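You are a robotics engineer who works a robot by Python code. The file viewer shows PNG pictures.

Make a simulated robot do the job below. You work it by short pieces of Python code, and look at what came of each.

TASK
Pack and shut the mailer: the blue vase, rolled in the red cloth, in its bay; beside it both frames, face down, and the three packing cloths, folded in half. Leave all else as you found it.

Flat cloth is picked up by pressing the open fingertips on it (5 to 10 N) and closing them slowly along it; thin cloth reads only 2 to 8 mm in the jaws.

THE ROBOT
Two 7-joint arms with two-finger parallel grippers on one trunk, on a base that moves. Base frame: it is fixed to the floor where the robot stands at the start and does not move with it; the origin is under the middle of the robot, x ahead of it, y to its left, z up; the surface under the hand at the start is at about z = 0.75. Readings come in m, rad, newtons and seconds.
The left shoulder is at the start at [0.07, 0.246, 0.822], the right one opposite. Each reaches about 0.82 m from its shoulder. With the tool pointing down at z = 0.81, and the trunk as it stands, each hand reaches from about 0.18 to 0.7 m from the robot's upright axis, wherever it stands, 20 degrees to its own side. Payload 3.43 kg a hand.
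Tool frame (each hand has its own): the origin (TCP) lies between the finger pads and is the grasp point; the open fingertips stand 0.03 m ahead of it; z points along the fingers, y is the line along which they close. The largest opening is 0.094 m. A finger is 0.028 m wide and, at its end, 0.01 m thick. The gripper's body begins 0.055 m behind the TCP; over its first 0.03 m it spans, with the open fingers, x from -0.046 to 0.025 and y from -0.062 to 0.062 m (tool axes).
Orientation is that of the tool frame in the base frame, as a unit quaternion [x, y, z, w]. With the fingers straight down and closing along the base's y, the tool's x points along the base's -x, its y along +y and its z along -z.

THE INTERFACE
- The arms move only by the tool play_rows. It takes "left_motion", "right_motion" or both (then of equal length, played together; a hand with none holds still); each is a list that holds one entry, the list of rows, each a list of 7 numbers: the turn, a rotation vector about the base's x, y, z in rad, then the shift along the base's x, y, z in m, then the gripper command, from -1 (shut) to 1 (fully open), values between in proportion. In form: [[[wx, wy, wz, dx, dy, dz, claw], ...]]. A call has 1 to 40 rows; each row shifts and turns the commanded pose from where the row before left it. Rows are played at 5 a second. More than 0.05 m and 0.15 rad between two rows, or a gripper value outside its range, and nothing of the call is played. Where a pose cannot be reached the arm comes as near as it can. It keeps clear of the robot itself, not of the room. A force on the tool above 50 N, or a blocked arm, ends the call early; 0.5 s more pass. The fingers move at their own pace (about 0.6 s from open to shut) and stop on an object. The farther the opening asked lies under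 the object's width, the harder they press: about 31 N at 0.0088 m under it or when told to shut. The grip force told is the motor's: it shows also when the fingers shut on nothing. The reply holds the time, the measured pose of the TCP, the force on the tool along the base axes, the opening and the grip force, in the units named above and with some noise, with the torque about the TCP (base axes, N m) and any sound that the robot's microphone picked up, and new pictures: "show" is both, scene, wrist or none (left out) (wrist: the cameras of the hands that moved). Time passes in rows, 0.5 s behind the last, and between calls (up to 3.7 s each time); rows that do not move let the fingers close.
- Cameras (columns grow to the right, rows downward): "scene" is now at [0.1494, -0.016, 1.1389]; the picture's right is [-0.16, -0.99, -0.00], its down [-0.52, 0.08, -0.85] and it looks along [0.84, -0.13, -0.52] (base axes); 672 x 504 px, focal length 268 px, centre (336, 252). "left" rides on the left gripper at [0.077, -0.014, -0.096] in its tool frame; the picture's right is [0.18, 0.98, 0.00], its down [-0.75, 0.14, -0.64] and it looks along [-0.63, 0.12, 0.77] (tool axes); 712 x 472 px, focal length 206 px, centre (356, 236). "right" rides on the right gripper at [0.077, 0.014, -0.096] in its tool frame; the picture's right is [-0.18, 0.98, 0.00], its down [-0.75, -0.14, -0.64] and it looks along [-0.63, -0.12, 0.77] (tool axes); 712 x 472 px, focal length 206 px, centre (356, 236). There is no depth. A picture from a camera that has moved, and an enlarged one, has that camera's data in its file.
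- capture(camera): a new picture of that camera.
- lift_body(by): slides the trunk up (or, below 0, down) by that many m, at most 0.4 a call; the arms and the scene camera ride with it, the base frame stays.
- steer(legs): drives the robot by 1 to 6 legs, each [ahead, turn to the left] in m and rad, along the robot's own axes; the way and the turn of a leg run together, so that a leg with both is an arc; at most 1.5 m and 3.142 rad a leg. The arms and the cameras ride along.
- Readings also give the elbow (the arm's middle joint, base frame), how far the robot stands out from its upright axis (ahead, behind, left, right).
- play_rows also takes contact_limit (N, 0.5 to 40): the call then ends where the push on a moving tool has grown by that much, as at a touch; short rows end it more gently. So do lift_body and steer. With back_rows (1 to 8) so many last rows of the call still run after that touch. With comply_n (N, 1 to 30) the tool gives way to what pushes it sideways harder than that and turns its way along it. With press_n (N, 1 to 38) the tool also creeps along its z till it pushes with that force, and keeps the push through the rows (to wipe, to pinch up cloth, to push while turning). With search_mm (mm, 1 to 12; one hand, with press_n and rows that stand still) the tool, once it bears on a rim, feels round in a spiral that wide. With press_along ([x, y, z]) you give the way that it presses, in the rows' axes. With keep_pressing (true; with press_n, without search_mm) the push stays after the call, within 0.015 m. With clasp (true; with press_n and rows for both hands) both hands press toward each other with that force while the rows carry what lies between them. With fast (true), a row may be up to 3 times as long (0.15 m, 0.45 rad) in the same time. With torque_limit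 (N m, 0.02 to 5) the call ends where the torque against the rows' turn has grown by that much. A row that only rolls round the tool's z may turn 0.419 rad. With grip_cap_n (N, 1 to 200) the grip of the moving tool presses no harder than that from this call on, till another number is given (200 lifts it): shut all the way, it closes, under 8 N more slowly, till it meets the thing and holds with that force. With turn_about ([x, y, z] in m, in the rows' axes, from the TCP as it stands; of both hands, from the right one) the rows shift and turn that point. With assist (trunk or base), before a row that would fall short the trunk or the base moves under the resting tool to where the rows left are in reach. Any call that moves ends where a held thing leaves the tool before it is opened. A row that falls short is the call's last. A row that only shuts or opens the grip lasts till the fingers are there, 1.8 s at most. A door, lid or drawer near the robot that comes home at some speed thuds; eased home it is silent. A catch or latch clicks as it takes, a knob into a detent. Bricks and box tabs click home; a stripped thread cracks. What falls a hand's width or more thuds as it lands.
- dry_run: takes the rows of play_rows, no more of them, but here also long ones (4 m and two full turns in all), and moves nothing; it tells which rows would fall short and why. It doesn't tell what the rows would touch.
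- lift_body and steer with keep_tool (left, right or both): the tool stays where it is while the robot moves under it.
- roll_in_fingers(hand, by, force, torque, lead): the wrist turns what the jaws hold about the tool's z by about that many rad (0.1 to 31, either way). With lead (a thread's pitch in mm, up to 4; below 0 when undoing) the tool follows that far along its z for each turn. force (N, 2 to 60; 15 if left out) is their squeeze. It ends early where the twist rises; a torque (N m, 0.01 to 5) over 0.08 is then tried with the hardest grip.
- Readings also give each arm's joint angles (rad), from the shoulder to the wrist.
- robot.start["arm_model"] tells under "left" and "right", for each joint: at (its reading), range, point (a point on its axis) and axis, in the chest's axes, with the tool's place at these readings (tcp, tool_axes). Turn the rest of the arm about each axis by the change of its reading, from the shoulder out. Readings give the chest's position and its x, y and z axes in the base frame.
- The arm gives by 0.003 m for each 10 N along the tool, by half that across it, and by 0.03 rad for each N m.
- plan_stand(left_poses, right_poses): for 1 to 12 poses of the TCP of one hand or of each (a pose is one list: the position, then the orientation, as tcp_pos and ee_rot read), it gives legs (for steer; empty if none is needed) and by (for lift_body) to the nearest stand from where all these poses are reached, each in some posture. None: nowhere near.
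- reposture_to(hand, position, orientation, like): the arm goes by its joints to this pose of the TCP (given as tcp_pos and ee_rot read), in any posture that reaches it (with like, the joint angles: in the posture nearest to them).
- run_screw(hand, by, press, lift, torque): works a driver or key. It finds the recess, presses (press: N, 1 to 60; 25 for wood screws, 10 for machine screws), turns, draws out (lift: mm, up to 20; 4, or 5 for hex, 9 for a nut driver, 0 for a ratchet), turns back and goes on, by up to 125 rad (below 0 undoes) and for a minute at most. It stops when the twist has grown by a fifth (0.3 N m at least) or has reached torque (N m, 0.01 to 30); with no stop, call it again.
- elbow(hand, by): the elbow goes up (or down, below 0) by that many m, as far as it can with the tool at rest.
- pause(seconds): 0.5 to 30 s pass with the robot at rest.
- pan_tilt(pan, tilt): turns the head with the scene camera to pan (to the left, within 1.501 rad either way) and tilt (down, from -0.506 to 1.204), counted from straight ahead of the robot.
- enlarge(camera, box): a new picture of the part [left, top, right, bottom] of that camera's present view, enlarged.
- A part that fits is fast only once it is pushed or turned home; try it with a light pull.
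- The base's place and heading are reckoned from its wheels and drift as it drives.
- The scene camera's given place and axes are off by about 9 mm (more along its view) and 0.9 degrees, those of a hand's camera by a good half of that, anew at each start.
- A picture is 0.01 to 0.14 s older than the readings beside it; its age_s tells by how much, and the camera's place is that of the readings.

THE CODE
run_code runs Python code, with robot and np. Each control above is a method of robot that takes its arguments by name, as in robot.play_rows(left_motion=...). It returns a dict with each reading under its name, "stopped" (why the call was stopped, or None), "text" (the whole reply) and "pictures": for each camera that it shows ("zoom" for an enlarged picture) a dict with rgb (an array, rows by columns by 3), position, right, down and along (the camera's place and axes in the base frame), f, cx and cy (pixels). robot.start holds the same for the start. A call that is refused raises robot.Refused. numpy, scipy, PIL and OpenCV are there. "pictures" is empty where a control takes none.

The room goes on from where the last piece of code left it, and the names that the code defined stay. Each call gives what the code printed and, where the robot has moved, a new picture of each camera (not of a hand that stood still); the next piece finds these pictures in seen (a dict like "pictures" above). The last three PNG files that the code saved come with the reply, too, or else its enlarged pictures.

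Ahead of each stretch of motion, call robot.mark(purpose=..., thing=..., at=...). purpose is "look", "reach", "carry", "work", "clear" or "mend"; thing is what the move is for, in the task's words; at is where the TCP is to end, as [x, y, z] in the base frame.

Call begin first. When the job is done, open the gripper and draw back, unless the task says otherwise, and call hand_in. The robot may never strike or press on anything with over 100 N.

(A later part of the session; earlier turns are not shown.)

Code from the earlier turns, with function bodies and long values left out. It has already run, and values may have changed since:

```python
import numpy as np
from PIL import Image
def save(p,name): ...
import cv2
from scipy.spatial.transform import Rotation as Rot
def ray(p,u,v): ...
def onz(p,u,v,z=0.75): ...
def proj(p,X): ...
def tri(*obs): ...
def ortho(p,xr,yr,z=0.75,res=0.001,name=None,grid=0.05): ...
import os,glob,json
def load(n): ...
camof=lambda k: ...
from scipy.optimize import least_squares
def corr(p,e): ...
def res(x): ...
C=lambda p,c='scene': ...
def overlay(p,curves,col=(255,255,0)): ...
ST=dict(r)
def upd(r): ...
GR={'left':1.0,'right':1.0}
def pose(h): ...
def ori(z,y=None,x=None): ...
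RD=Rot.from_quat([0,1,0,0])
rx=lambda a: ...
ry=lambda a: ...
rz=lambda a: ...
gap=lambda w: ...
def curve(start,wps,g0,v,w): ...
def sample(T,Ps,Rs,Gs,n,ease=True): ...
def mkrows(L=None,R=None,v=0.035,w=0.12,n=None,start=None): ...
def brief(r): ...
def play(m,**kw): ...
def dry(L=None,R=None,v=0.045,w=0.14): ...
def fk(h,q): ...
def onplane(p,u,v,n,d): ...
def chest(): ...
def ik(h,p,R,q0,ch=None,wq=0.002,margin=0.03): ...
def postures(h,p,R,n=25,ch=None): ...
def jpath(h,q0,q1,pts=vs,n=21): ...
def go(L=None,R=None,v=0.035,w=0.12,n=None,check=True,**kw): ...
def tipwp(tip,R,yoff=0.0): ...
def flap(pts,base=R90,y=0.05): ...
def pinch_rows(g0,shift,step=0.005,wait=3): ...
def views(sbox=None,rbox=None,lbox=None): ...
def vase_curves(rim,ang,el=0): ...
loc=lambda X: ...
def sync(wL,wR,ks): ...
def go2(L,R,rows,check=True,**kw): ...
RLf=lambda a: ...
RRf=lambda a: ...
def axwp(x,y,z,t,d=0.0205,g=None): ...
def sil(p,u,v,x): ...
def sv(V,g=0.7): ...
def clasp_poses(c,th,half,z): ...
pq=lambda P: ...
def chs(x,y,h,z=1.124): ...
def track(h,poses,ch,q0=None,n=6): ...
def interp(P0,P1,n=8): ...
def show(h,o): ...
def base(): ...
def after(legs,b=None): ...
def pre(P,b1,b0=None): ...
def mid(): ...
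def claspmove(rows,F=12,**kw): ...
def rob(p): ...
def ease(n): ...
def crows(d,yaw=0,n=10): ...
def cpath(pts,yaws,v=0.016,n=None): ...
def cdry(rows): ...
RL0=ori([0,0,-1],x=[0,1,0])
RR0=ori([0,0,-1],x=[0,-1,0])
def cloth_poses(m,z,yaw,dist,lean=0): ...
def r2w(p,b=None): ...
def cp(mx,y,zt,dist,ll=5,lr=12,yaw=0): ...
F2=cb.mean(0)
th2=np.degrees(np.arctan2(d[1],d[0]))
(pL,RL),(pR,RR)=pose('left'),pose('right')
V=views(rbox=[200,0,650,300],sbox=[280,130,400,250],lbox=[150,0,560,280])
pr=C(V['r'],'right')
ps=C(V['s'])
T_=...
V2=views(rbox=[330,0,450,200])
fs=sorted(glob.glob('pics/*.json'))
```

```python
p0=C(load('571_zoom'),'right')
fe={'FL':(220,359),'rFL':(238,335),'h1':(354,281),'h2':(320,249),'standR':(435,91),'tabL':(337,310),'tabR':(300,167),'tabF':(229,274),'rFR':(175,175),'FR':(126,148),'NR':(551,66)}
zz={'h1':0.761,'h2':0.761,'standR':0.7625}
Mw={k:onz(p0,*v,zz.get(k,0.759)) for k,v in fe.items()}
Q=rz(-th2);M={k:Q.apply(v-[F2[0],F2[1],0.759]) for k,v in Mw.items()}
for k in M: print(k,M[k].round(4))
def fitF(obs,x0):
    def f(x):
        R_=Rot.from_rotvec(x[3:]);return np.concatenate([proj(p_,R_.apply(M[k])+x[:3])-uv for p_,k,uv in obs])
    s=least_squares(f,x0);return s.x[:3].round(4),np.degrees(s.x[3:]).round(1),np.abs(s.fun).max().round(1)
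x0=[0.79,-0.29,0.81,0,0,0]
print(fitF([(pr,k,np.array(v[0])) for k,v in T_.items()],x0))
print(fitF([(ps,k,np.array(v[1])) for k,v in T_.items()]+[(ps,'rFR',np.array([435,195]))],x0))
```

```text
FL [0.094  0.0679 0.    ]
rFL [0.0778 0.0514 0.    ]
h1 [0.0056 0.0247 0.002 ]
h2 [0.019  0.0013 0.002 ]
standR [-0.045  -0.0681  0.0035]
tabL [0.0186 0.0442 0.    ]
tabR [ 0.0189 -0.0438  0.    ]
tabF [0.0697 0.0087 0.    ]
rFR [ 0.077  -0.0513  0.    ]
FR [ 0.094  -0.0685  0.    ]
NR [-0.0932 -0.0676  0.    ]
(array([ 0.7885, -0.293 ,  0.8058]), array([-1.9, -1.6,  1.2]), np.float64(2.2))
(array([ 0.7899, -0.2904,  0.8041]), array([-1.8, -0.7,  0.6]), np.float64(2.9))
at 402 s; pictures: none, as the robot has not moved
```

```python
def redmask(p):
    im=np.asarray(p['rgb']).astype(float);return (im[...,0]>1.7*im[...,1])&(im[...,0]>1.7*im[...,2])&(im[...,0]>25)
names=[f[5:-5] for f in fs if int(f[5:8])>=440]
cand=[]
for n in names:
    p_=load(n);uv=proj(p_,np.array([0.80,-0.315,0.80]));m=redmask(p_)
    if 0<uv[0]<m.shape[1] and 0<uv[1]<m.shape[0] and (np.array([0.8,-0.315,0.8])-p_['position'])@p_['along']>0 and m[int(uv[1]),int(uv[0])]: cand.append((n,p_['position'].round(2).tolist()))
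print(cand)
V3=views(sbox=[325,135,385,180],rbox=[400,190,490,270]);sv(V3)
```

```text
[('442_scene', [0.29, 0.02, 1.39]), ('443_scene', [0.29, 0.02, 1.39]), ('454_scene', [0.29, 0.02, 1.39]), ('459_scene', [0.29, 0.02, 1.39]), ('465_right', [0.69, -0.3, 1.02]), ('468_zoom', [0.42, -0.07, 1.39]), ('469_zoom', [0.84, -0.32, 0.92]), ('471_right', [0.84, -0.32, 0.92]), ('471_scene', [0.42, -0.07, 1.39]), ('473_right', [0.84, -0.32, 0.89]), ('473_scene', [0.42, -0.07, 1.39]), ('477_right', [0.78, -0.35, 1.04]), ('477_scene', [0.42, -0.07, 1.39]), ('481_scene', [0.28, -0.5, 1.39]), ('482_scene', [0.28, -0.5, 1.39]), ('492_scene', [0.28, -0.5, 1.39]), ('497_scene', [0.28, -0.49, 1.39]), ('502_scene', [0.28, -0.5, 1.39]), ('508_scene', [0.28, -0.5, 1.39]), ('514_scene', [0.28, -0.5, 1.39]), ('519_scene', [0.28, -0.5, 1.38]), ('522_scene', [0.28, -0.5, 1.38]), ('530_scene', [0.28, -0.49, 1.39]), ('536_scene', [0.28, -0.49, 1.39]), ('542_scene', [0.28, -0.5, 1.38]), ('545_scene', [0.39, -0.33, 1.38]), ('546_left', [0.48, -0.19, 1.14]), ('546_right', [0.68, -0.17, 1.14]), ('546_scene', [0.39, -0.33, 1.38]), ('547_zoom', [0.39, -0.33, 1.38]), ('549_left', [0.48, -0.19, 1.14]), ('549_right', [0.68, -0.17, 1.14]), ('549_scene', [0.39, -0.33, 1.38]), ('551_zoom', [0.39, -0.33, 1.38]), ('553_left', [0.65, -0.18, 0.95]), ('553_scene', [0.39, -0.33, 1.38]), ('556_zoom', [0.39, -0.33, 1.38]), ('558_scene', [0.39, -0.33, 1.38]), ('563_zoom', [0.64, -0.25, 1.02]), ('564_left', [0.64, -0.25, 1.02]), ('564_scene', [0.39, -0.33, 1.38]), ('567_zoom', [0.39, -0.33, 1.38]), ('568_scene', [0.39, -0.33, 1.38]), ('570_scene', [0.36, -0.48, 1.38]), ('573_scene', [0.36, -0.48, 1.38]), ('578_scene', [0.36, -0.48, 1.38]), ('582_scene', [0.36, -0.48, 1.38]), ('584_left', [0.73, -0.2, 1.03])]
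at 402 s; pictures: sz.png, rz.png
```

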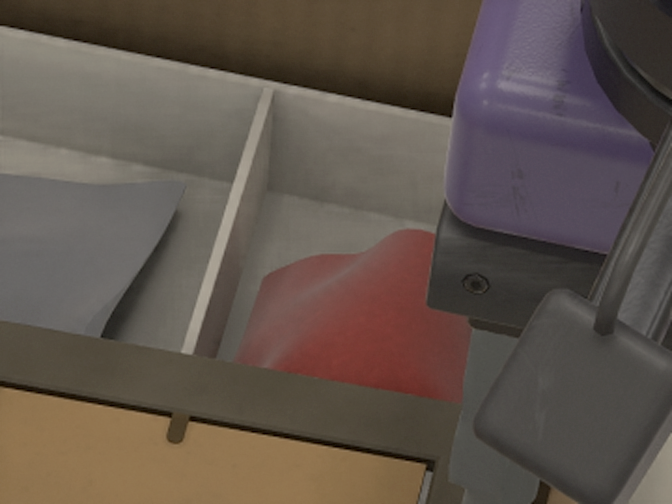

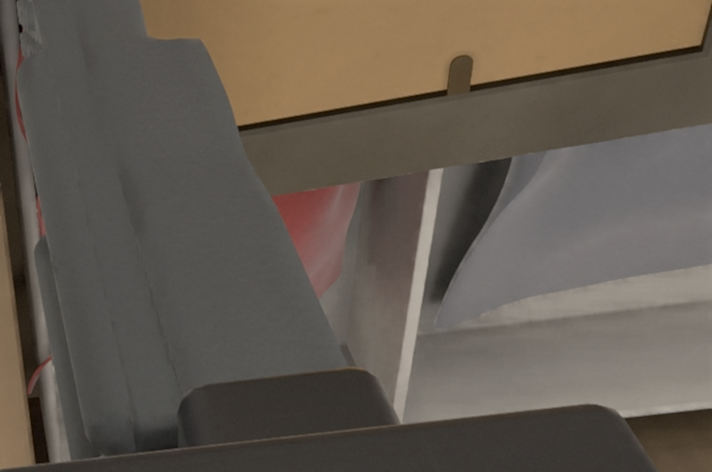

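```python
def carve(views_,x):
    ys=np.arange(-0.26,-0.38,-0.0005);zs=np.arange(0.84,0.745,-0.0005);Y,Z=np.meshgrid(ys,zs);acc=np.zeros(Y.shape)
    for n,cam,dx,dy in views_:
        p_=C(load(n),cam);m=redmask(p_).astype(np.float32)
        uv=proj(p_,np.stack([np.full_like(Y,x+dx),Y+dy,Z],-1)).astype(np.float32)
        acc+=cv2.remap(m,uv[...,0],uv[...,1],cv2.INTER_LINEAR,borderValue=1)
    im=np.dstack([(acc/len(views_))**2*255]*3).astype(np.uint8).copy()
    for z in(0.76,0.78,0.80,0.82): r_=int((0.84-z)/0.0005);cv2.line(im,(0,r_),(240,r_),(0,200,0),1);cv2.putText(im,'%.2f'%z,(0,r_-2),0,0.35,(255,255,0))
    return cv2.resize(im,None,fx=2,fy=2)
vs=[('477_right','right',0.013,0),('546_right','right',0,0.001),('553_left','left',0,0.001),('584_left','left',0,0),('564_left','left',0,0.001),('471_right','right',0.013,0)]
Image.fromarray(np.hstack([carve(vs,x) for x in(0.78,0.81,0.87)])).save('a.png')
a=load('584_left')['rgb'][130:270,310:560];b=load('553_left')['rgb'][120:330,100:350]
Image.fromarray(np.vstack([a,b])).resize((750,1050),Image.BICUBIC).save('b.png')
```

```text
at 402 s; pictures: a.png, b.png
```

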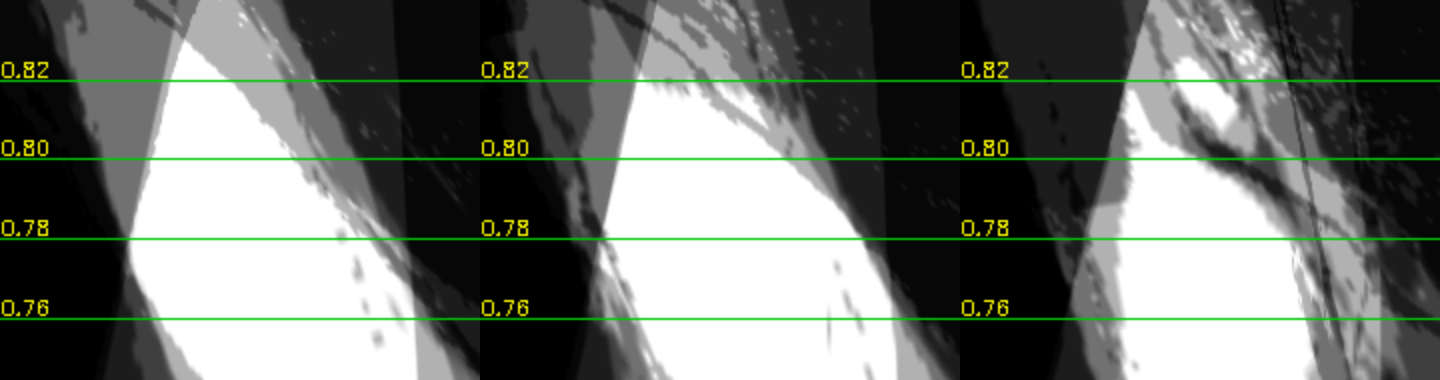

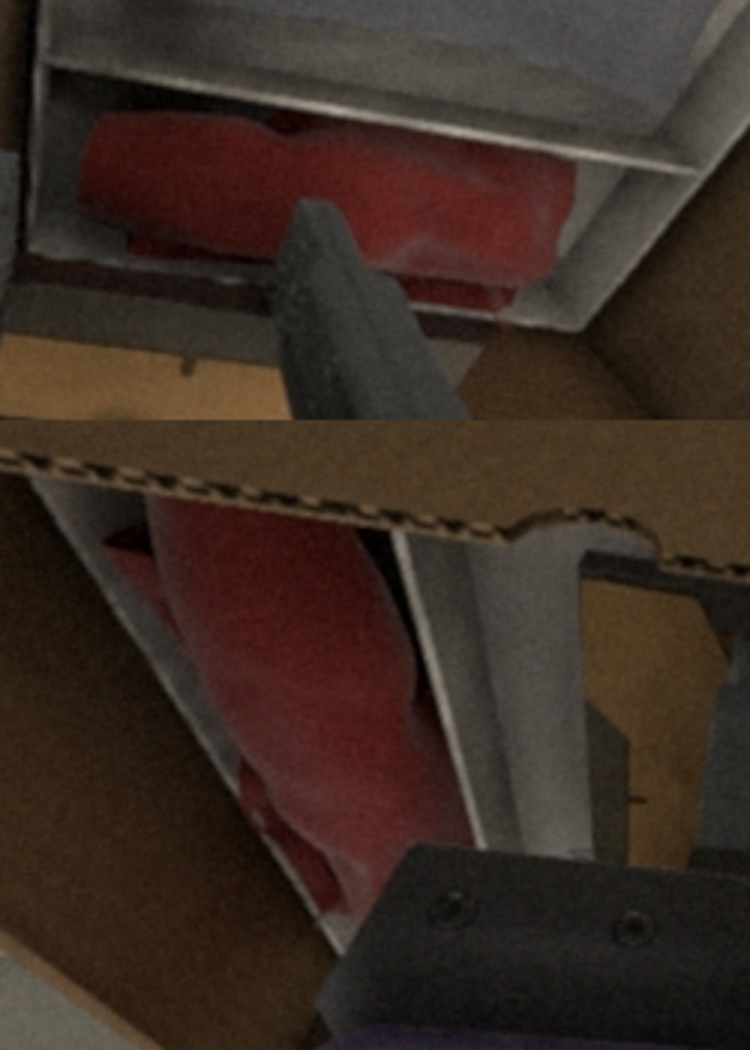

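```python
robot.mark(purpose='mend',thing='frame 2',at=[0.789,-0.279,0.833])
r=go2([([0.787,-0.20,0.868],RL0,gap(0.07)),([0.789,-0.272,0.858],RL0,gap(0.08)),([0.789,-0.279,0.845],RL0,gap(0.08))],
      [([0.797,-0.425,0.915],rz(35)*RD,gap(0.06)),([0.792,-0.445,0.915],rz(72)*RD,gap(0.066)),([0.789,-0.445,0.915],RR0,gap(0.066))],[5,5,3])
r=go(L=[([0.789,-0.279,0.826],RL0)],v=0.003,contact_limit=3)
V=views(lbox=[150,30,560,300],sbox=[280,130,400,250],rbox=[150,30,560,300]);sv(V)
```

```text
t=405.5 stopped=None
 l p=[ 0.7893 -0.2786  0.8452] z=[-0.   -0.01 -1.  ] y=[ 1. -0. -0.] F=[0.3, 2.2, -0.1] M=[-0.3, 0.11, 0.01] gap=0.0785 grip=0.0
 r p=[ 0.7892 -0.4447  0.9151] z=[ 0. -0. -1.] y=[-1.    0.01 -0.  ] F=[-0.4, -0.5, 1.3] M=[0.05, -0.05, 0.05] gap=0.0672 grip=0.0 
 left joints allow a turn about the tool's z of: [2.793, -3.665] | right joints allow a turn about the tool's z of: [3.491, -3.316]
t=406.9 stopped=stopped in row 4 (left hand): the force on the tool changed by as much as was asked; the commanded pose now lies on the row's line, as far along as the tool got
 l p=[ 0.7891 -0.2792  0.8421] z=[ 0.   -0.01 -1.  ] y=[1. 0. 0.] F=[1.0, 0.5, 1.0] M=[-0.03, 0.13, 0.01] gap=0.0784 grip=0.1
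 r p=[ 0.7893 -0.4446  0.9151] z=[ 0. -0. -1.] y=[-1.    0.01 -0.  ] F=[-0.3, -0.7, 1.2] M=[0.09, -0.04, 0.04] gap=0.0672 grip=0.0 
 left joints allow a turn about the tool's z of: [2.793, -3.491] | stopped in row 4 (left hand): the force on the tool changed by as much as was asked; the commanded pose now lies on the row's line, as far along as the tool got
at 407 s; pictures: scene, right, left, sz.png, rz.png, lz.png
```

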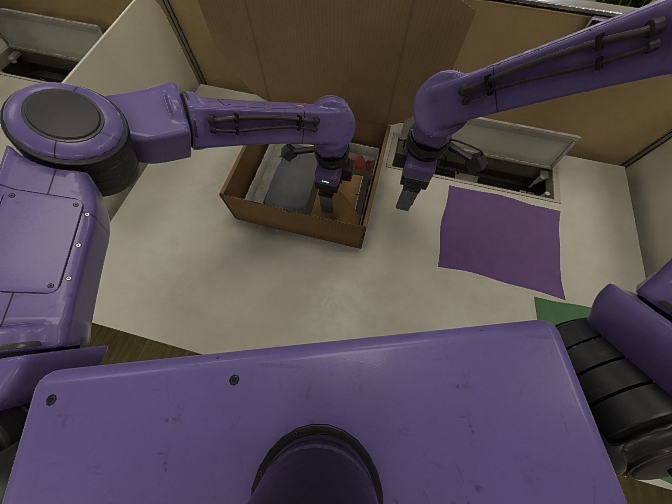

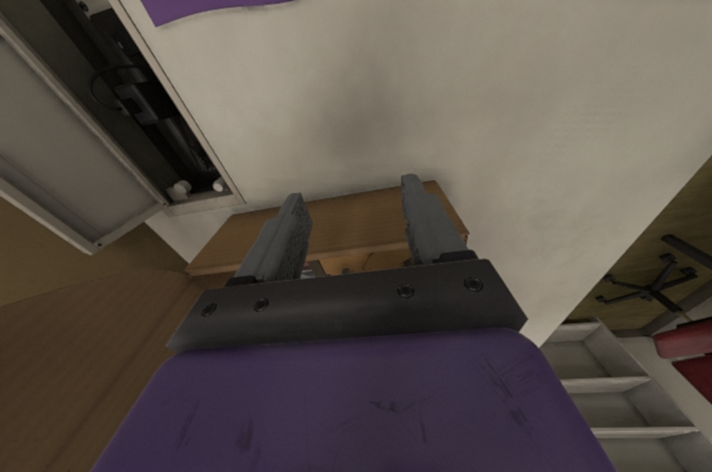

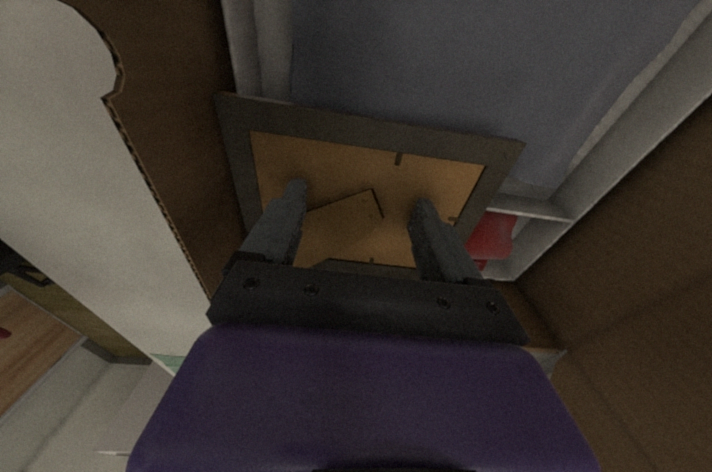

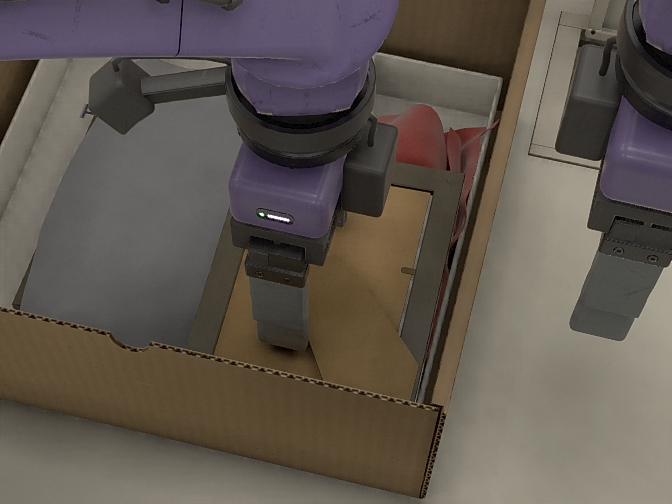

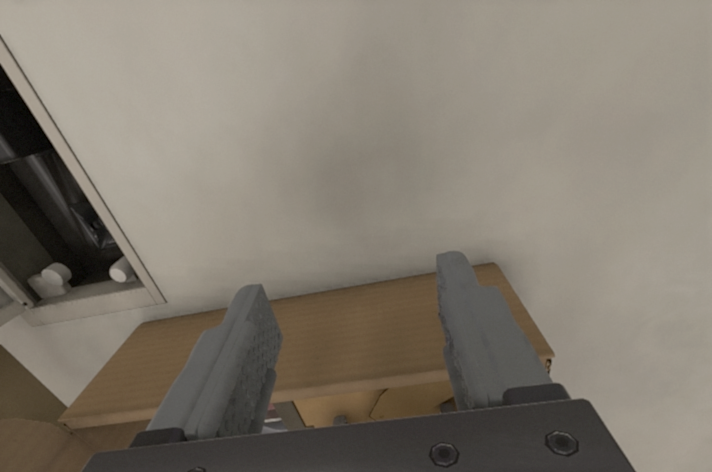

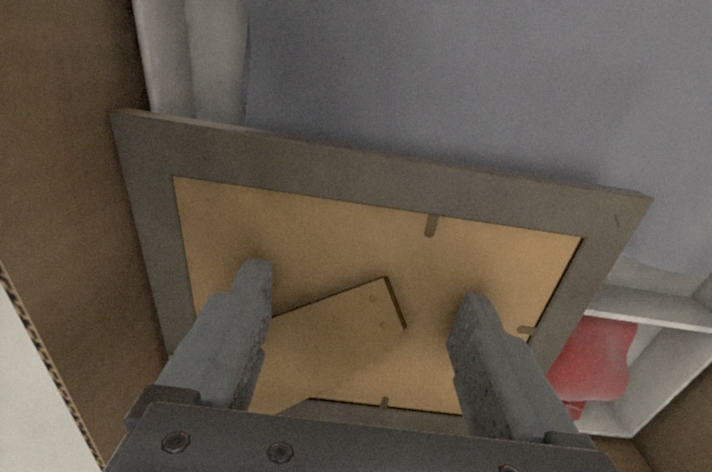

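```python
pl=C(V['l'],'left')
M['NL']=np.array([-0.0935,0.068,0]);M['rNL']=np.array([-0.077,0.0514,0])
ob={'FL':(655,198),'rFL':(584,237),'h1':(388,276),'h2':(407,327),'tabL':(429,237),'tabF':(517,330),'tabR':(384,397),'NL':(108,112),'rNL':(172,176)}
print(fitF([(pl,k,np.array(v)) for k,v in ob.items()],x0))
print(ST['left_ft_force'])
```

```text
(array([ 0.7915, -0.2911,  0.8056]), array([-1. , -2. ,  2.1]), np.float64(3.0))
[1.0, 0.5, 1.0]
at 407 s; pictures: none, as the robot has not moved
```

```python
g=GR['left']
rows=[[0,0,0,0,0,0,g]]*4+[[0,0,0,0,0.031*k,0,g] for k in ease(9)]
r=play({'left_motion':[rows]},press_n=5,press_along=[0,0,-1])
V=views(lbox=[150,30,560,300],sbox=[280,130,400,250]);sv(V)
```

```text
t=411.9 stopped=None
 l p=[ 0.7886 -0.25    0.8376] z=[ 0.   -0.01 -1.  ] y=[1. 0. 0.] F=[1.0, -2.8, 4.9] M=[-0.07, 0.11, 0.08] gap=0.0784 grip=0.0
 r p=[ 0.789  -0.445   0.9152] z=[ 0. -0. -1.] y=[-1.    0.01 -0.  ] F=[-0.4, -0.3, 1.3] M=[0.03, -0.06, 0.04] gap=0.0672 grip=0.0 
 left joints allow a turn about the tool's z of: [2.793, -4.014]
at 412 s; pictures: scene, left, sz.png, lz.png
```

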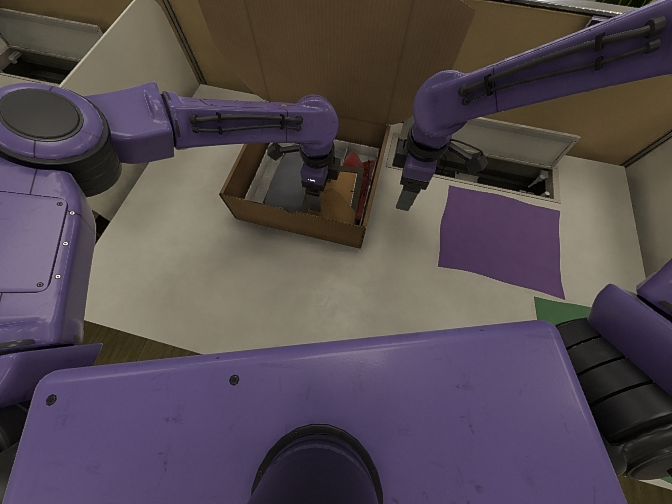

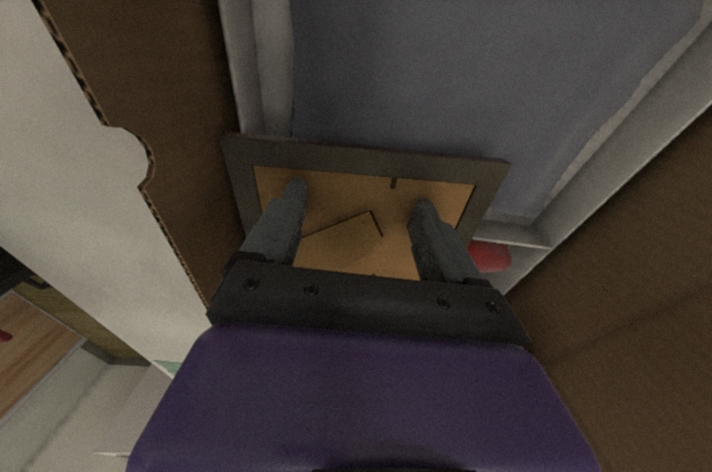

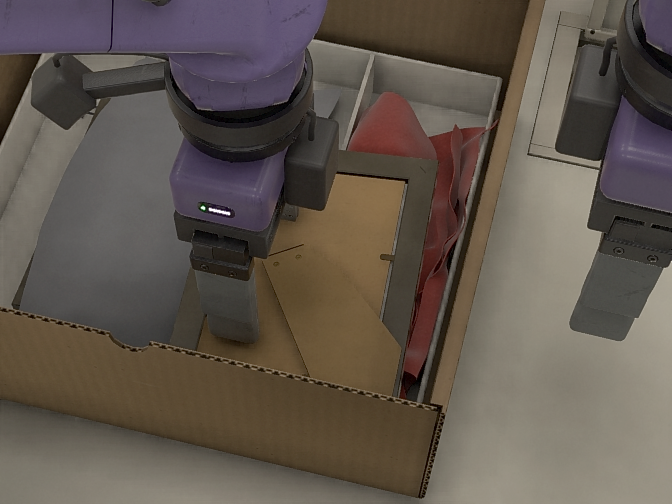

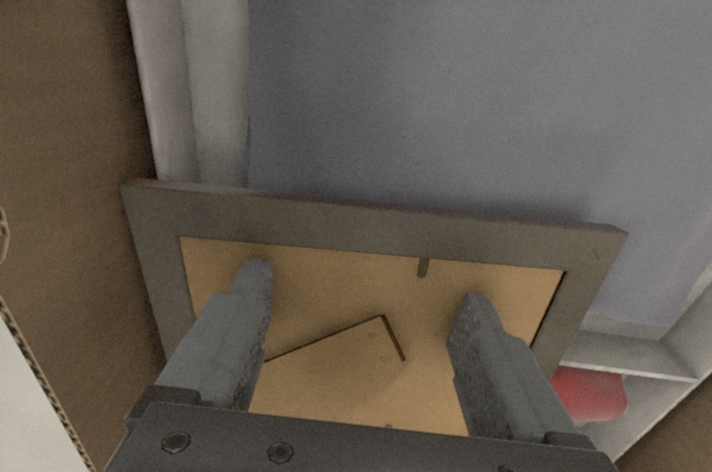

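```python
pl=C(V['l'],'left');ps=C(V['s'])
ob={'FL':(628,233),'rFL':(566,270),'h1':(384,315),'h2':(405,360),'tabL':(421,277),'NL':(120,184),'rNL':(179,236)}
oL_=[(pl,k,np.array(v)) for k,v in ob.items()]
oS_=[(ps,k,np.array(v)) for k,v in {'FR':(437,159),'rFR':(408,179),'tabR':(380,257),'h2':(304,244),'standR':(403,350)}.items()]
print(fitF(oL_,x0),fitF(oL_+oS_,x0))
V3=views(sbox=[335,140,385,235]);sv(V3)
```

```text
(array([ 0.7945, -0.2786,  0.8043]), array([-2.5, -0. ,  4.6]), np.float64(2.3)) (array([ 0.7941, -0.2782,  0.8041]), array([-2.2, -0.7,  4.8]), np.float64(3.7))
at 412 s; pictures: sz.png
```

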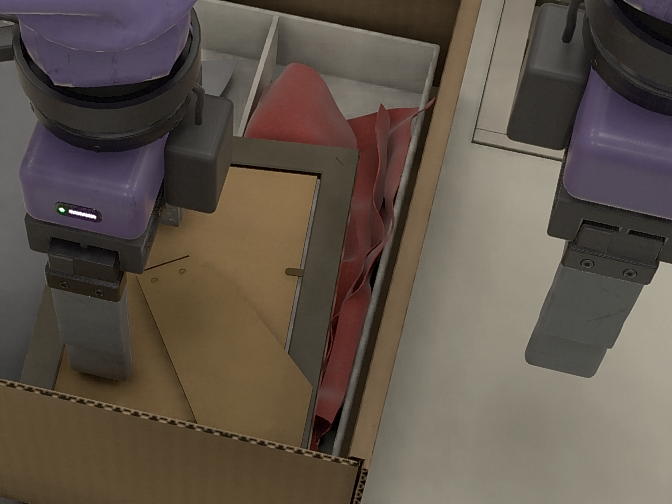

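```python
rows=[[0,0,0,0,0.018*k,0,g] for k in ease(8)]
r=play({'left_motion':[rows]},press_n=4,press_along=[0,0,-1])
V=views(lbox=[150,30,560,300],sbox=[280,130,400,250]);sv(V)
```

```text
t=414.0 stopped=None
 l p=[ 0.789  -0.2321  0.8374] z=[ 0.   -0.01 -1.  ] y=[ 1.  0. -0.] F=[0.6, -2.5, 3.7] M=[-0.09, 0.21, 0.1] gap=0.0785 grip=0.1
 r p=[ 0.789  -0.445   0.9153] z=[ 0. -0. -1.] y=[-1.    0.01 -0.  ] F=[-0.7, -0.8, 1.2] M=[0.09, -0.1, 0.05] gap=0.0672 grip=0.0 
 left joints allow a turn about the tool's z of: [2.793, -4.014]
at 414 s; pictures: scene, left, sz.png, lz.png
```

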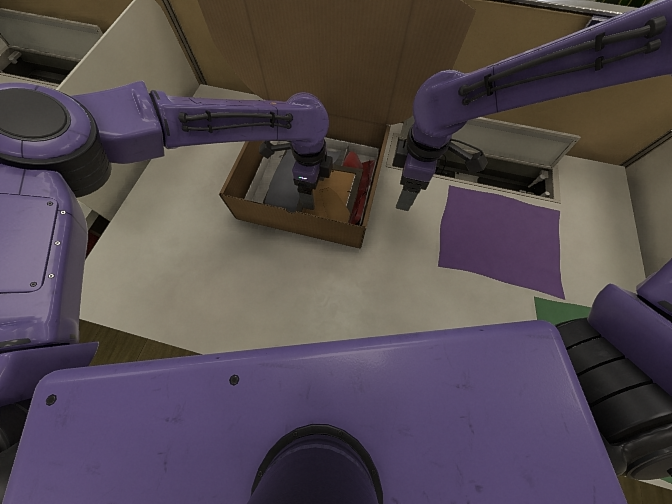

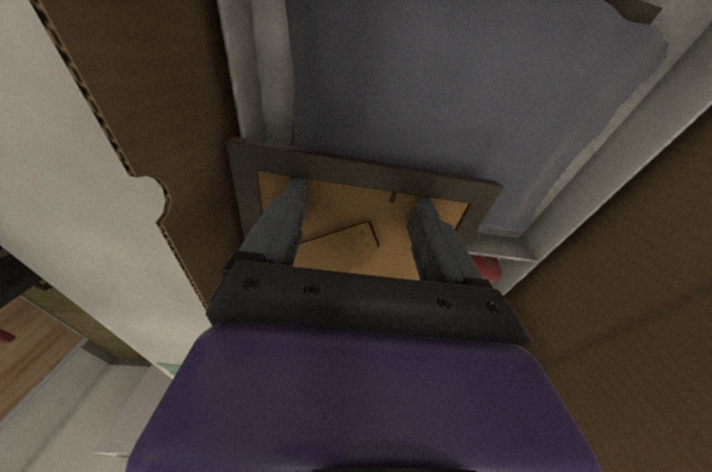

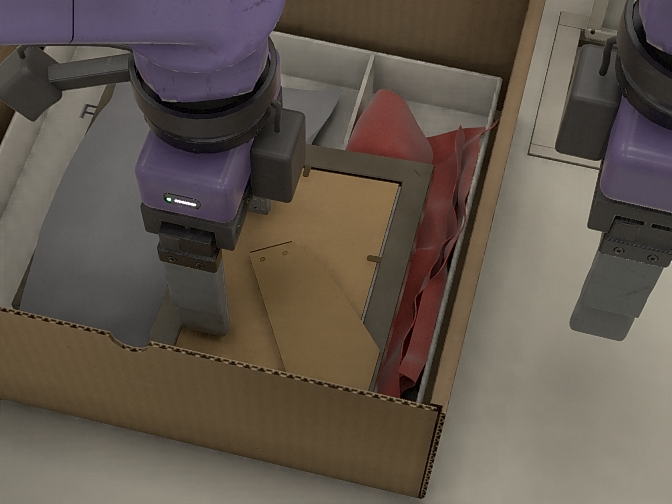

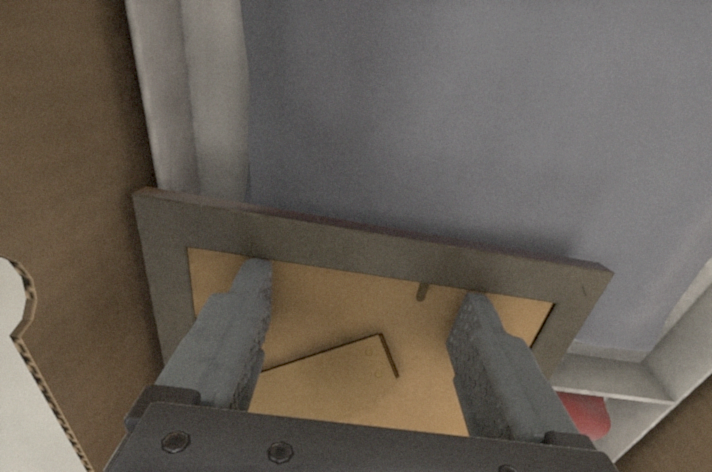

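```python
pl=C(V['l'],'left');ps=C(V['s'])
ob={'FL':(614,273),'rFL':(555,303),'h1':(381,333),'h2':(398,377),'tabL':(420,301),'NL':(132,195),'rNL':(186,247)}
oL_=[(pl,k,np.array(v)) for k,v in ob.items()]
oS_=[(ps,k,np.array(v)) for k,v in {'FR':(433,164),'rFR':(402,183),'tabR':(367,258),'h2':(291,241),'h1':(250,251),'standR':(379,352)}.items()]
print(fitF(oL_,x0),fitF(oS_,x0));ff=fitF(oL_+oS_,x0);print(ff)
Rf=Rot.from_rotvec(np.radians(ff[1]))
for u in(-0.04,0.04): print(Rf.apply([u,-0.0685,0])+ff[0],Rf.apply([u,0.0685,0])+ff[0])
```

```text
(array([ 0.7942, -0.2701,  0.8044]), array([-2. , -0. ,  0.8]), np.float64(2.5)) (array([ 0.7905, -0.2682,  0.8085]), array([-3.7, -0.5, -0.2]), np.float64(1.8))
(array([ 0.7938, -0.2693,  0.8049]), array([-2.1, -0.3,  0.8]), np.float64(5.3))
[ 0.7548 -0.3383  0.8072] [ 0.7529 -0.2014  0.8022]
[ 0.8347 -0.3372  0.8076] [ 0.8328 -0.2003  0.8026]
at 414 s; pictures: none, as the robot has not moved
```

```python
(pL,RL),(pR,RR)=pose('left'),pose('right');g=gap(0.066)
RL1=rz(0.8)*RL0;RR1=rz(0.8)*RR0
robot.mark(purpose='mend',thing='frame 2',at=[0.795,-0.3555,0.828])
r=go2([(pL+[0,0.002,0.014],RL0),([0.793,-0.19,0.85],RL1,g),([0.793,-0.183,0.84],RL1,g)],
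      [([0.791,-0.42,0.915],RR0),([0.795,-0.36,0.905],RR1),([0.795,-0.3555,0.885],RR1)],[3,4,3])
V=views(rbox=[150,30,560,300],sbox=[280,130,400,250]);sv(V)
pr=C(V['r'],'right')
```

```text
t=416.9 stopped=None
 l p=[ 0.793  -0.1803  0.8381] z=[ 0.  0. -1.] y=[1.   0.01 0.  ] F=[0.2, -0.3, 0.0] M=[0.04, 0.04, 0.01] gap=0.0664 grip=0.0
 r p=[ 0.7951 -0.355   0.8852] z=[ 0. -0. -1.] y=[-1.   -0.01 -0.  ] F=[-0.7, -0.6, 1.6] M=[0.08, -0.09, 0.04] gap=0.0672 grip=0.1 
 left joints allow a turn about the tool's z of: [2.618, -4.189] | right joints allow a turn about the tool's z of: [2.618, -3.316]
at 417 s; pictures: scene, right, left, sz.png, rz.png
```

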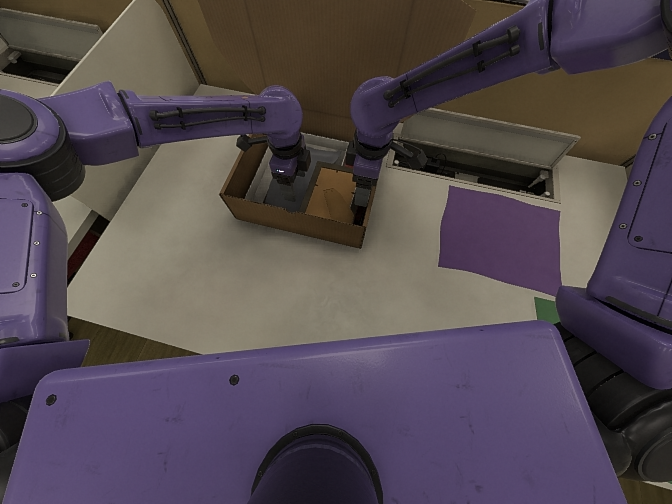

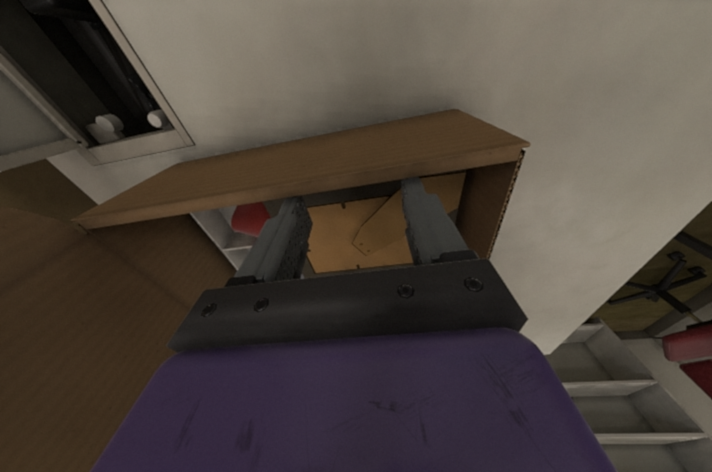

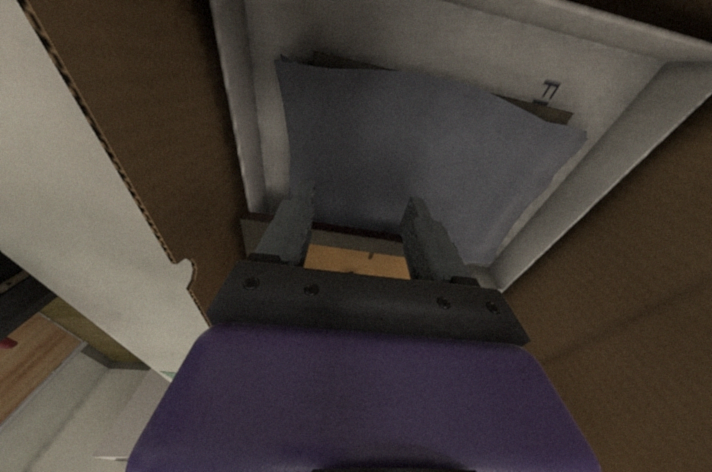

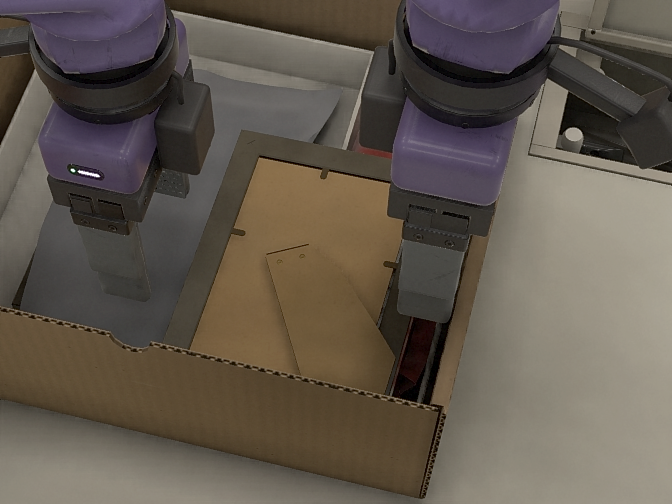

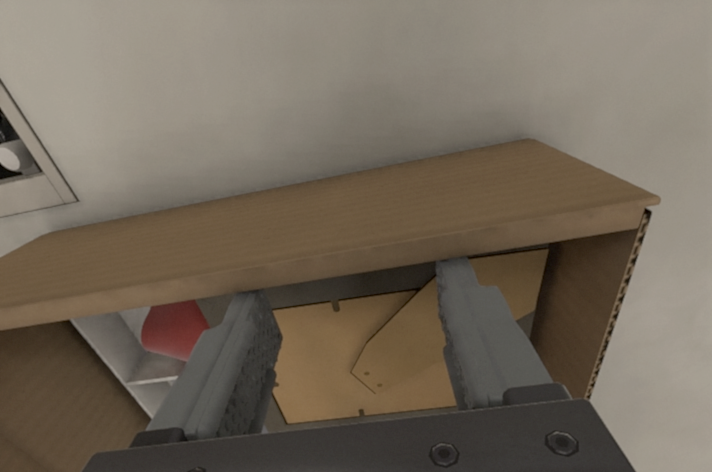

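```python
ps=C(V['s']);plf=C(seen['left'],'left')
oS_=[(ps,k,np.array(v)) for k,v in {'FL':(242,130),'rFL':(259,156),'tabR':(383,264),'tabL':(246,233),'h2':(309,244),'h1':(266,254),'standR':(394,355),'tabF':(323,179)}.items()]
oR_=[(pr,k,np.array(v)) for k,v in {'rFL':(288,424),'h2':(351,373),'h1':(374,394),'tabR':(337,311),'tabL':(362,409)}.items()]
print(fitF(oS_,x0),fitF(oR_,x0));ff=fitF(oR_+oS_,x0);print(ff)
Rf=Rot.from_rotvec(np.radians(ff[1]))
for u in(-0.04,0.04): print(Rf.apply([u,-0.0685,0])+ff[0],Rf.apply([u,0.0685,0])+ff[0])
print('wall in',onz(pr,350,274,0.864),onz(pr,620,230,0.864),'out',onz(pr,350,252,0.864))
print('wall in',onz(pr,350,274,0.861),'out',onz(pr,350,252,0.861), tri((pr,660,199),(ps,444,411)))
```

```text
(array([ 0.7981, -0.2764,  0.798 ]), array([-2. , -0.1, -0.9]), np.float64(2.6)) (array([ 0.7954, -0.2775,  0.8049]), array([-1.2,  1.3, -0.2]), np.float64(2.2))
(array([ 0.7948, -0.2772,  0.8038]), array([-1.7,  0.9, -0.9]), np.float64(3.4))
[ 0.7538 -0.345   0.8065] [ 0.7559 -0.2081  0.8024]
[ 0.8337 -0.3463  0.8052] [ 0.8358 -0.2094  0.8011]
wall in [ 0.7952 -0.3724  0.864 ] [ 0.705  -0.3732  0.864 ] out [ 0.7937 -0.3805  0.864 ]
wall in [ 0.7956 -0.3709  0.861 ] out [ 0.794  -0.3792  0.861 ] (array([ 0.6937, -0.3797,  0.8613]), [0.0004722428821461014, 0.0004722428821460869])
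at 417 s; pictures: none, as the robot has not moved
```

```python
RLn=rx(-15)*RL0
tipL=np.array([0.792,-0.244,0.818])
robot.mark(purpose='mend',thing='frame 2',at=list(map(float,tipwp(tipL,RLn))))
r=go(L=[(tipwp([0.793,-0.195,0.822],rx(-6)*RL0),rx(-6)*RL0,gap(0.072)),(tipwp(tipL+[0,0.004,0.004],RLn),RLn,gap(0.078)),(tipwp(tipL-[0,0,0.003],RLn),RLn,gap(0.078))],v=0.015,w=0.08)
g=GR['left']
rows=[[0,0,0,0,0,0,g]]*4+[[0,0,0,0,0.019*k,0,g] for k in ease(8)]
r=play({'left_motion':[rows]},press_n=4.5,press_along=[0,0,-1],keep_pressing=True)
V=views(rbox=[150,30,560,300],sbox=[280,130,400,250]);sv(V)
```

```text
t=418.5 stopped=None
 l p=[ 0.792  -0.2368  0.8442] z=[ 0.   -0.25 -0.97] y=[1. 0. 0.] F=[0.5, -0.7, 0.6] M=[0.13, 0.08, -0.01] gap=0.0765 grip=0.1
 r p=[ 0.7952 -0.3551  0.885 ] z=[ 0. -0. -1.] y=[-1.   -0.01 -0.  ] F=[-0.5, -0.7, 1.4] M=[0.07, -0.08, 0.05] gap=0.0672 grip=0.0 
 left joints allow a turn about the tool's z of: [2.618, -4.538]
t=421.2 stopped=None
 l p=[ 0.7916 -0.2192  0.837 ] z=[-0.   -0.26 -0.97] y=[ 1.  0. -0.] F=[1.0, -3.1, 4.1] M=[0.1, 0.29, 0.06] gap=0.0792 grip=0.0
 r p=[ 0.7949 -0.3553  0.8852] z=[ 0. -0. -1.] y=[-1.   -0.01 -0.  ] F=[-0.7, -0.7, 1.3] M=[0.08, -0.1, 0.05] gap=0.0672 grip=0.0 
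 left joints allow a turn about the tool's z of: [2.618, -4.538]
at 421 s; pictures: scene, left, sz.png, rz.png
```

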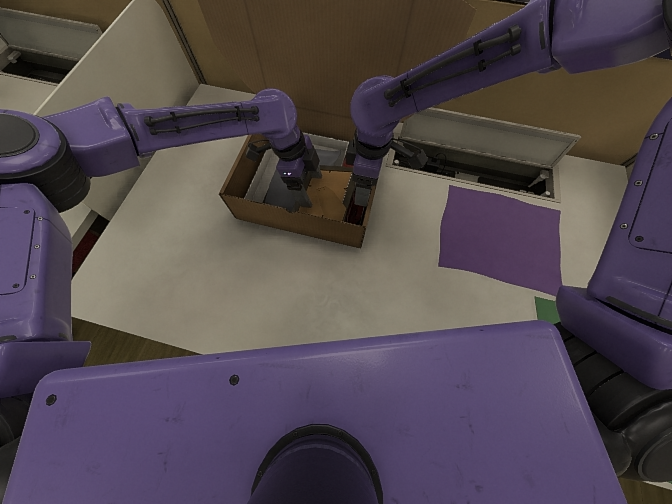

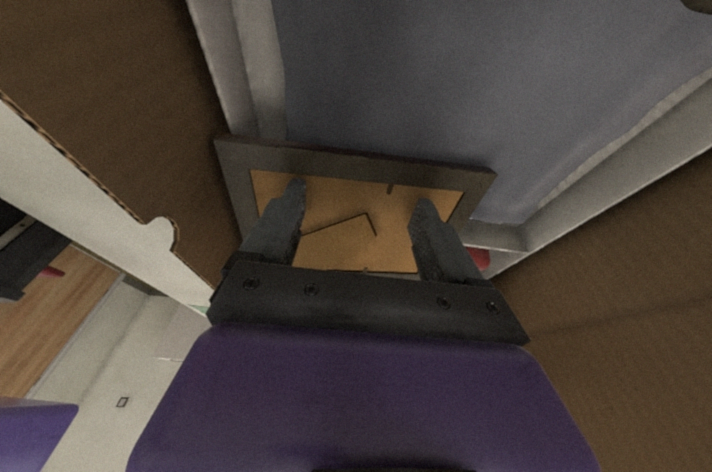

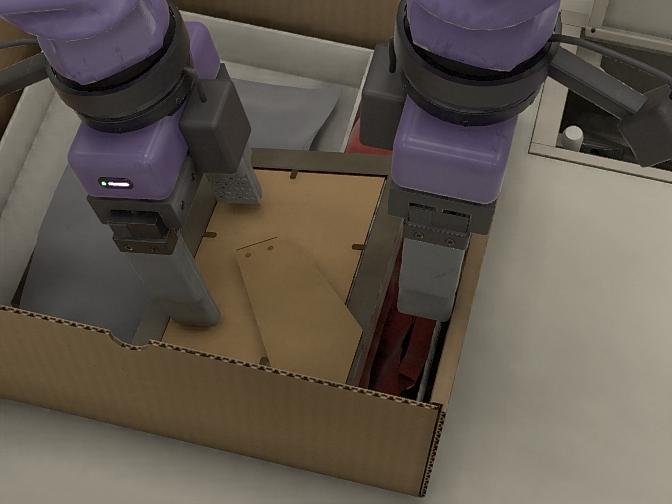

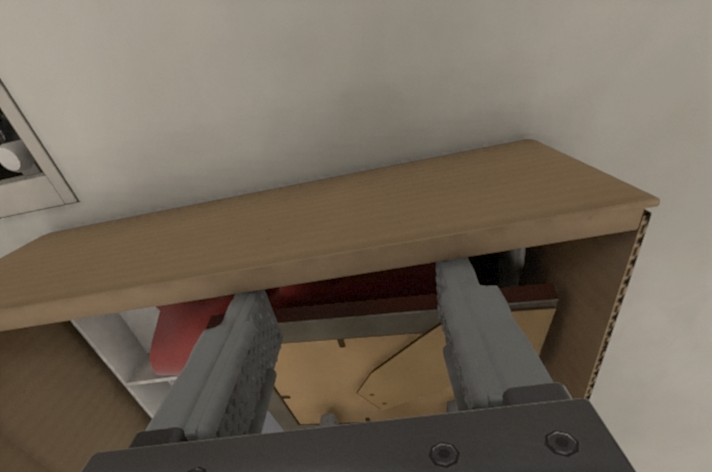

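```python
ps=C(V['s']);pr=C(V['r'],'right');plf=C(seen['left'],'left')
oS_=[(ps,k,np.array(v)) for k,v in {'rFR':(386,176),'tabR':(352,246),'tabL':(217,235),'h2':(277,237),'h1':(236,250),'standR':(362,328),'tabF':(293,179)}.items()]
oR_=[(pr,k,np.array(v)) for k,v in {'h2':(356,393),'h1':(382,410),'tabR':(343,346),'standR':(441,322),'NR':(559,298)}.items()]
oL_=[(plf,k,np.array(v)) for k,v in {'FL':(497,174),'NL':(214,140),'rNL':(249,168),'rFL':(465,191),'h1':(367,213),'h2':(377,236)}.items()]
print(fitF(oS_,x0),fitF(oR_,x0),fitF(oL_,x0));ff=fitF(oR_+oS_+oL_,x0);print(ff)
Rf=Rot.from_rotvec(np.radians(ff[1]))
for u in(-0.04,0.04): print(Rf.apply([u,-0.0685,0])+ff[0],Rf.apply([u,0.0685,0])+ff[0])
```

```text
(array([ 0.7942, -0.2586,  0.8044]), array([-13. ,   5.5,  -0.3]), np.float64(2.5)) (array([ 0.7935, -0.2625,  0.8125]), array([-11.6,  11.5,   5.3]), np.float64(6.1)) (array([ 0.7939, -0.2617,  0.807 ]), array([-11.5,   4.7,   1.1]), np.float64(1.0))
(array([ 0.7944, -0.2596,  0.8071]), array([-11.5,   6.5,   0.8]), np.float64(12.6))
[ 0.7564 -0.3268  0.8252] [ 0.7529 -0.1926  0.7981]
[ 0.8359 -0.3266  0.8161] [ 0.8324 -0.1924  0.789 ]
at 421 s; pictures: none, as the robot has not moved
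```

```python
robot.mark(purpose='mend',thing='frame 2',at=[0.795,-0.346,0.828])
r=go(R=[([0.795,-0.350,0.86],RR1),([0.795,-0.346,0.828],RR1)],v=0.008,contact_limit=5)
pL,RL=pose('left');g=gap(0.066)
r=go(L=[(pL+[0,0.001,0.010],RL),(pL+[0,0.004,0.024],RL),([0.793,-0.18,0.858],rx(-5)*RL1,g),([0.793,-0.176,0.845],RL1,g)],v=0.008,w=0.06)
V=views(lbox=[150,30,560,300],rbox=[150,30,560,300],sbox=[280,130,400,250]);sv(V)
```

```text
t=424.4 stopped=None
 l p=[ 0.7917 -0.2182  0.8369] z=[-0.   -0.25 -0.97] y=[ 1.  0. -0.] F=[0.8, -2.1, 4.6] M=[0.17, 0.25, 0.03] gap=0.0792 grip=0.0
 r p=[ 0.7952 -0.346   0.8285] z=[-0.  0. -1.] y=[-1.   -0.02 -0.  ] F=[0.2, 0.6, 0.2] M=[-0.08, 0.03, 0.01] gap=0.0672 grip=0.1 
 right joints allow a turn about the tool's z of: [2.618, -3.316]
t=427.5 stopped=None
 l p=[ 0.793  -0.1757  0.8437] z=[ 0.   -0.01 -1.  ] y=[1.   0.01 0.  ] F=[0.1, -0.4, -0.2] M=[0.07, 0.04, 0.02] gap=0.0672 grip=0.2
 r p=[ 0.7953 -0.3459  0.8281] z=[-0.  0. -1.] y=[-1.   -0.02 -0.  ] F=[-0.2, 0.6, -0.1] M=[-0.07, -0.03, 0.0] gap=0.0672 grip=0.1 
 left joints allow a turn about the tool's z of: [2.618, -4.189]
at 427 s; pictures: scene, right, left, sz.png, rz.png, lz.png
```

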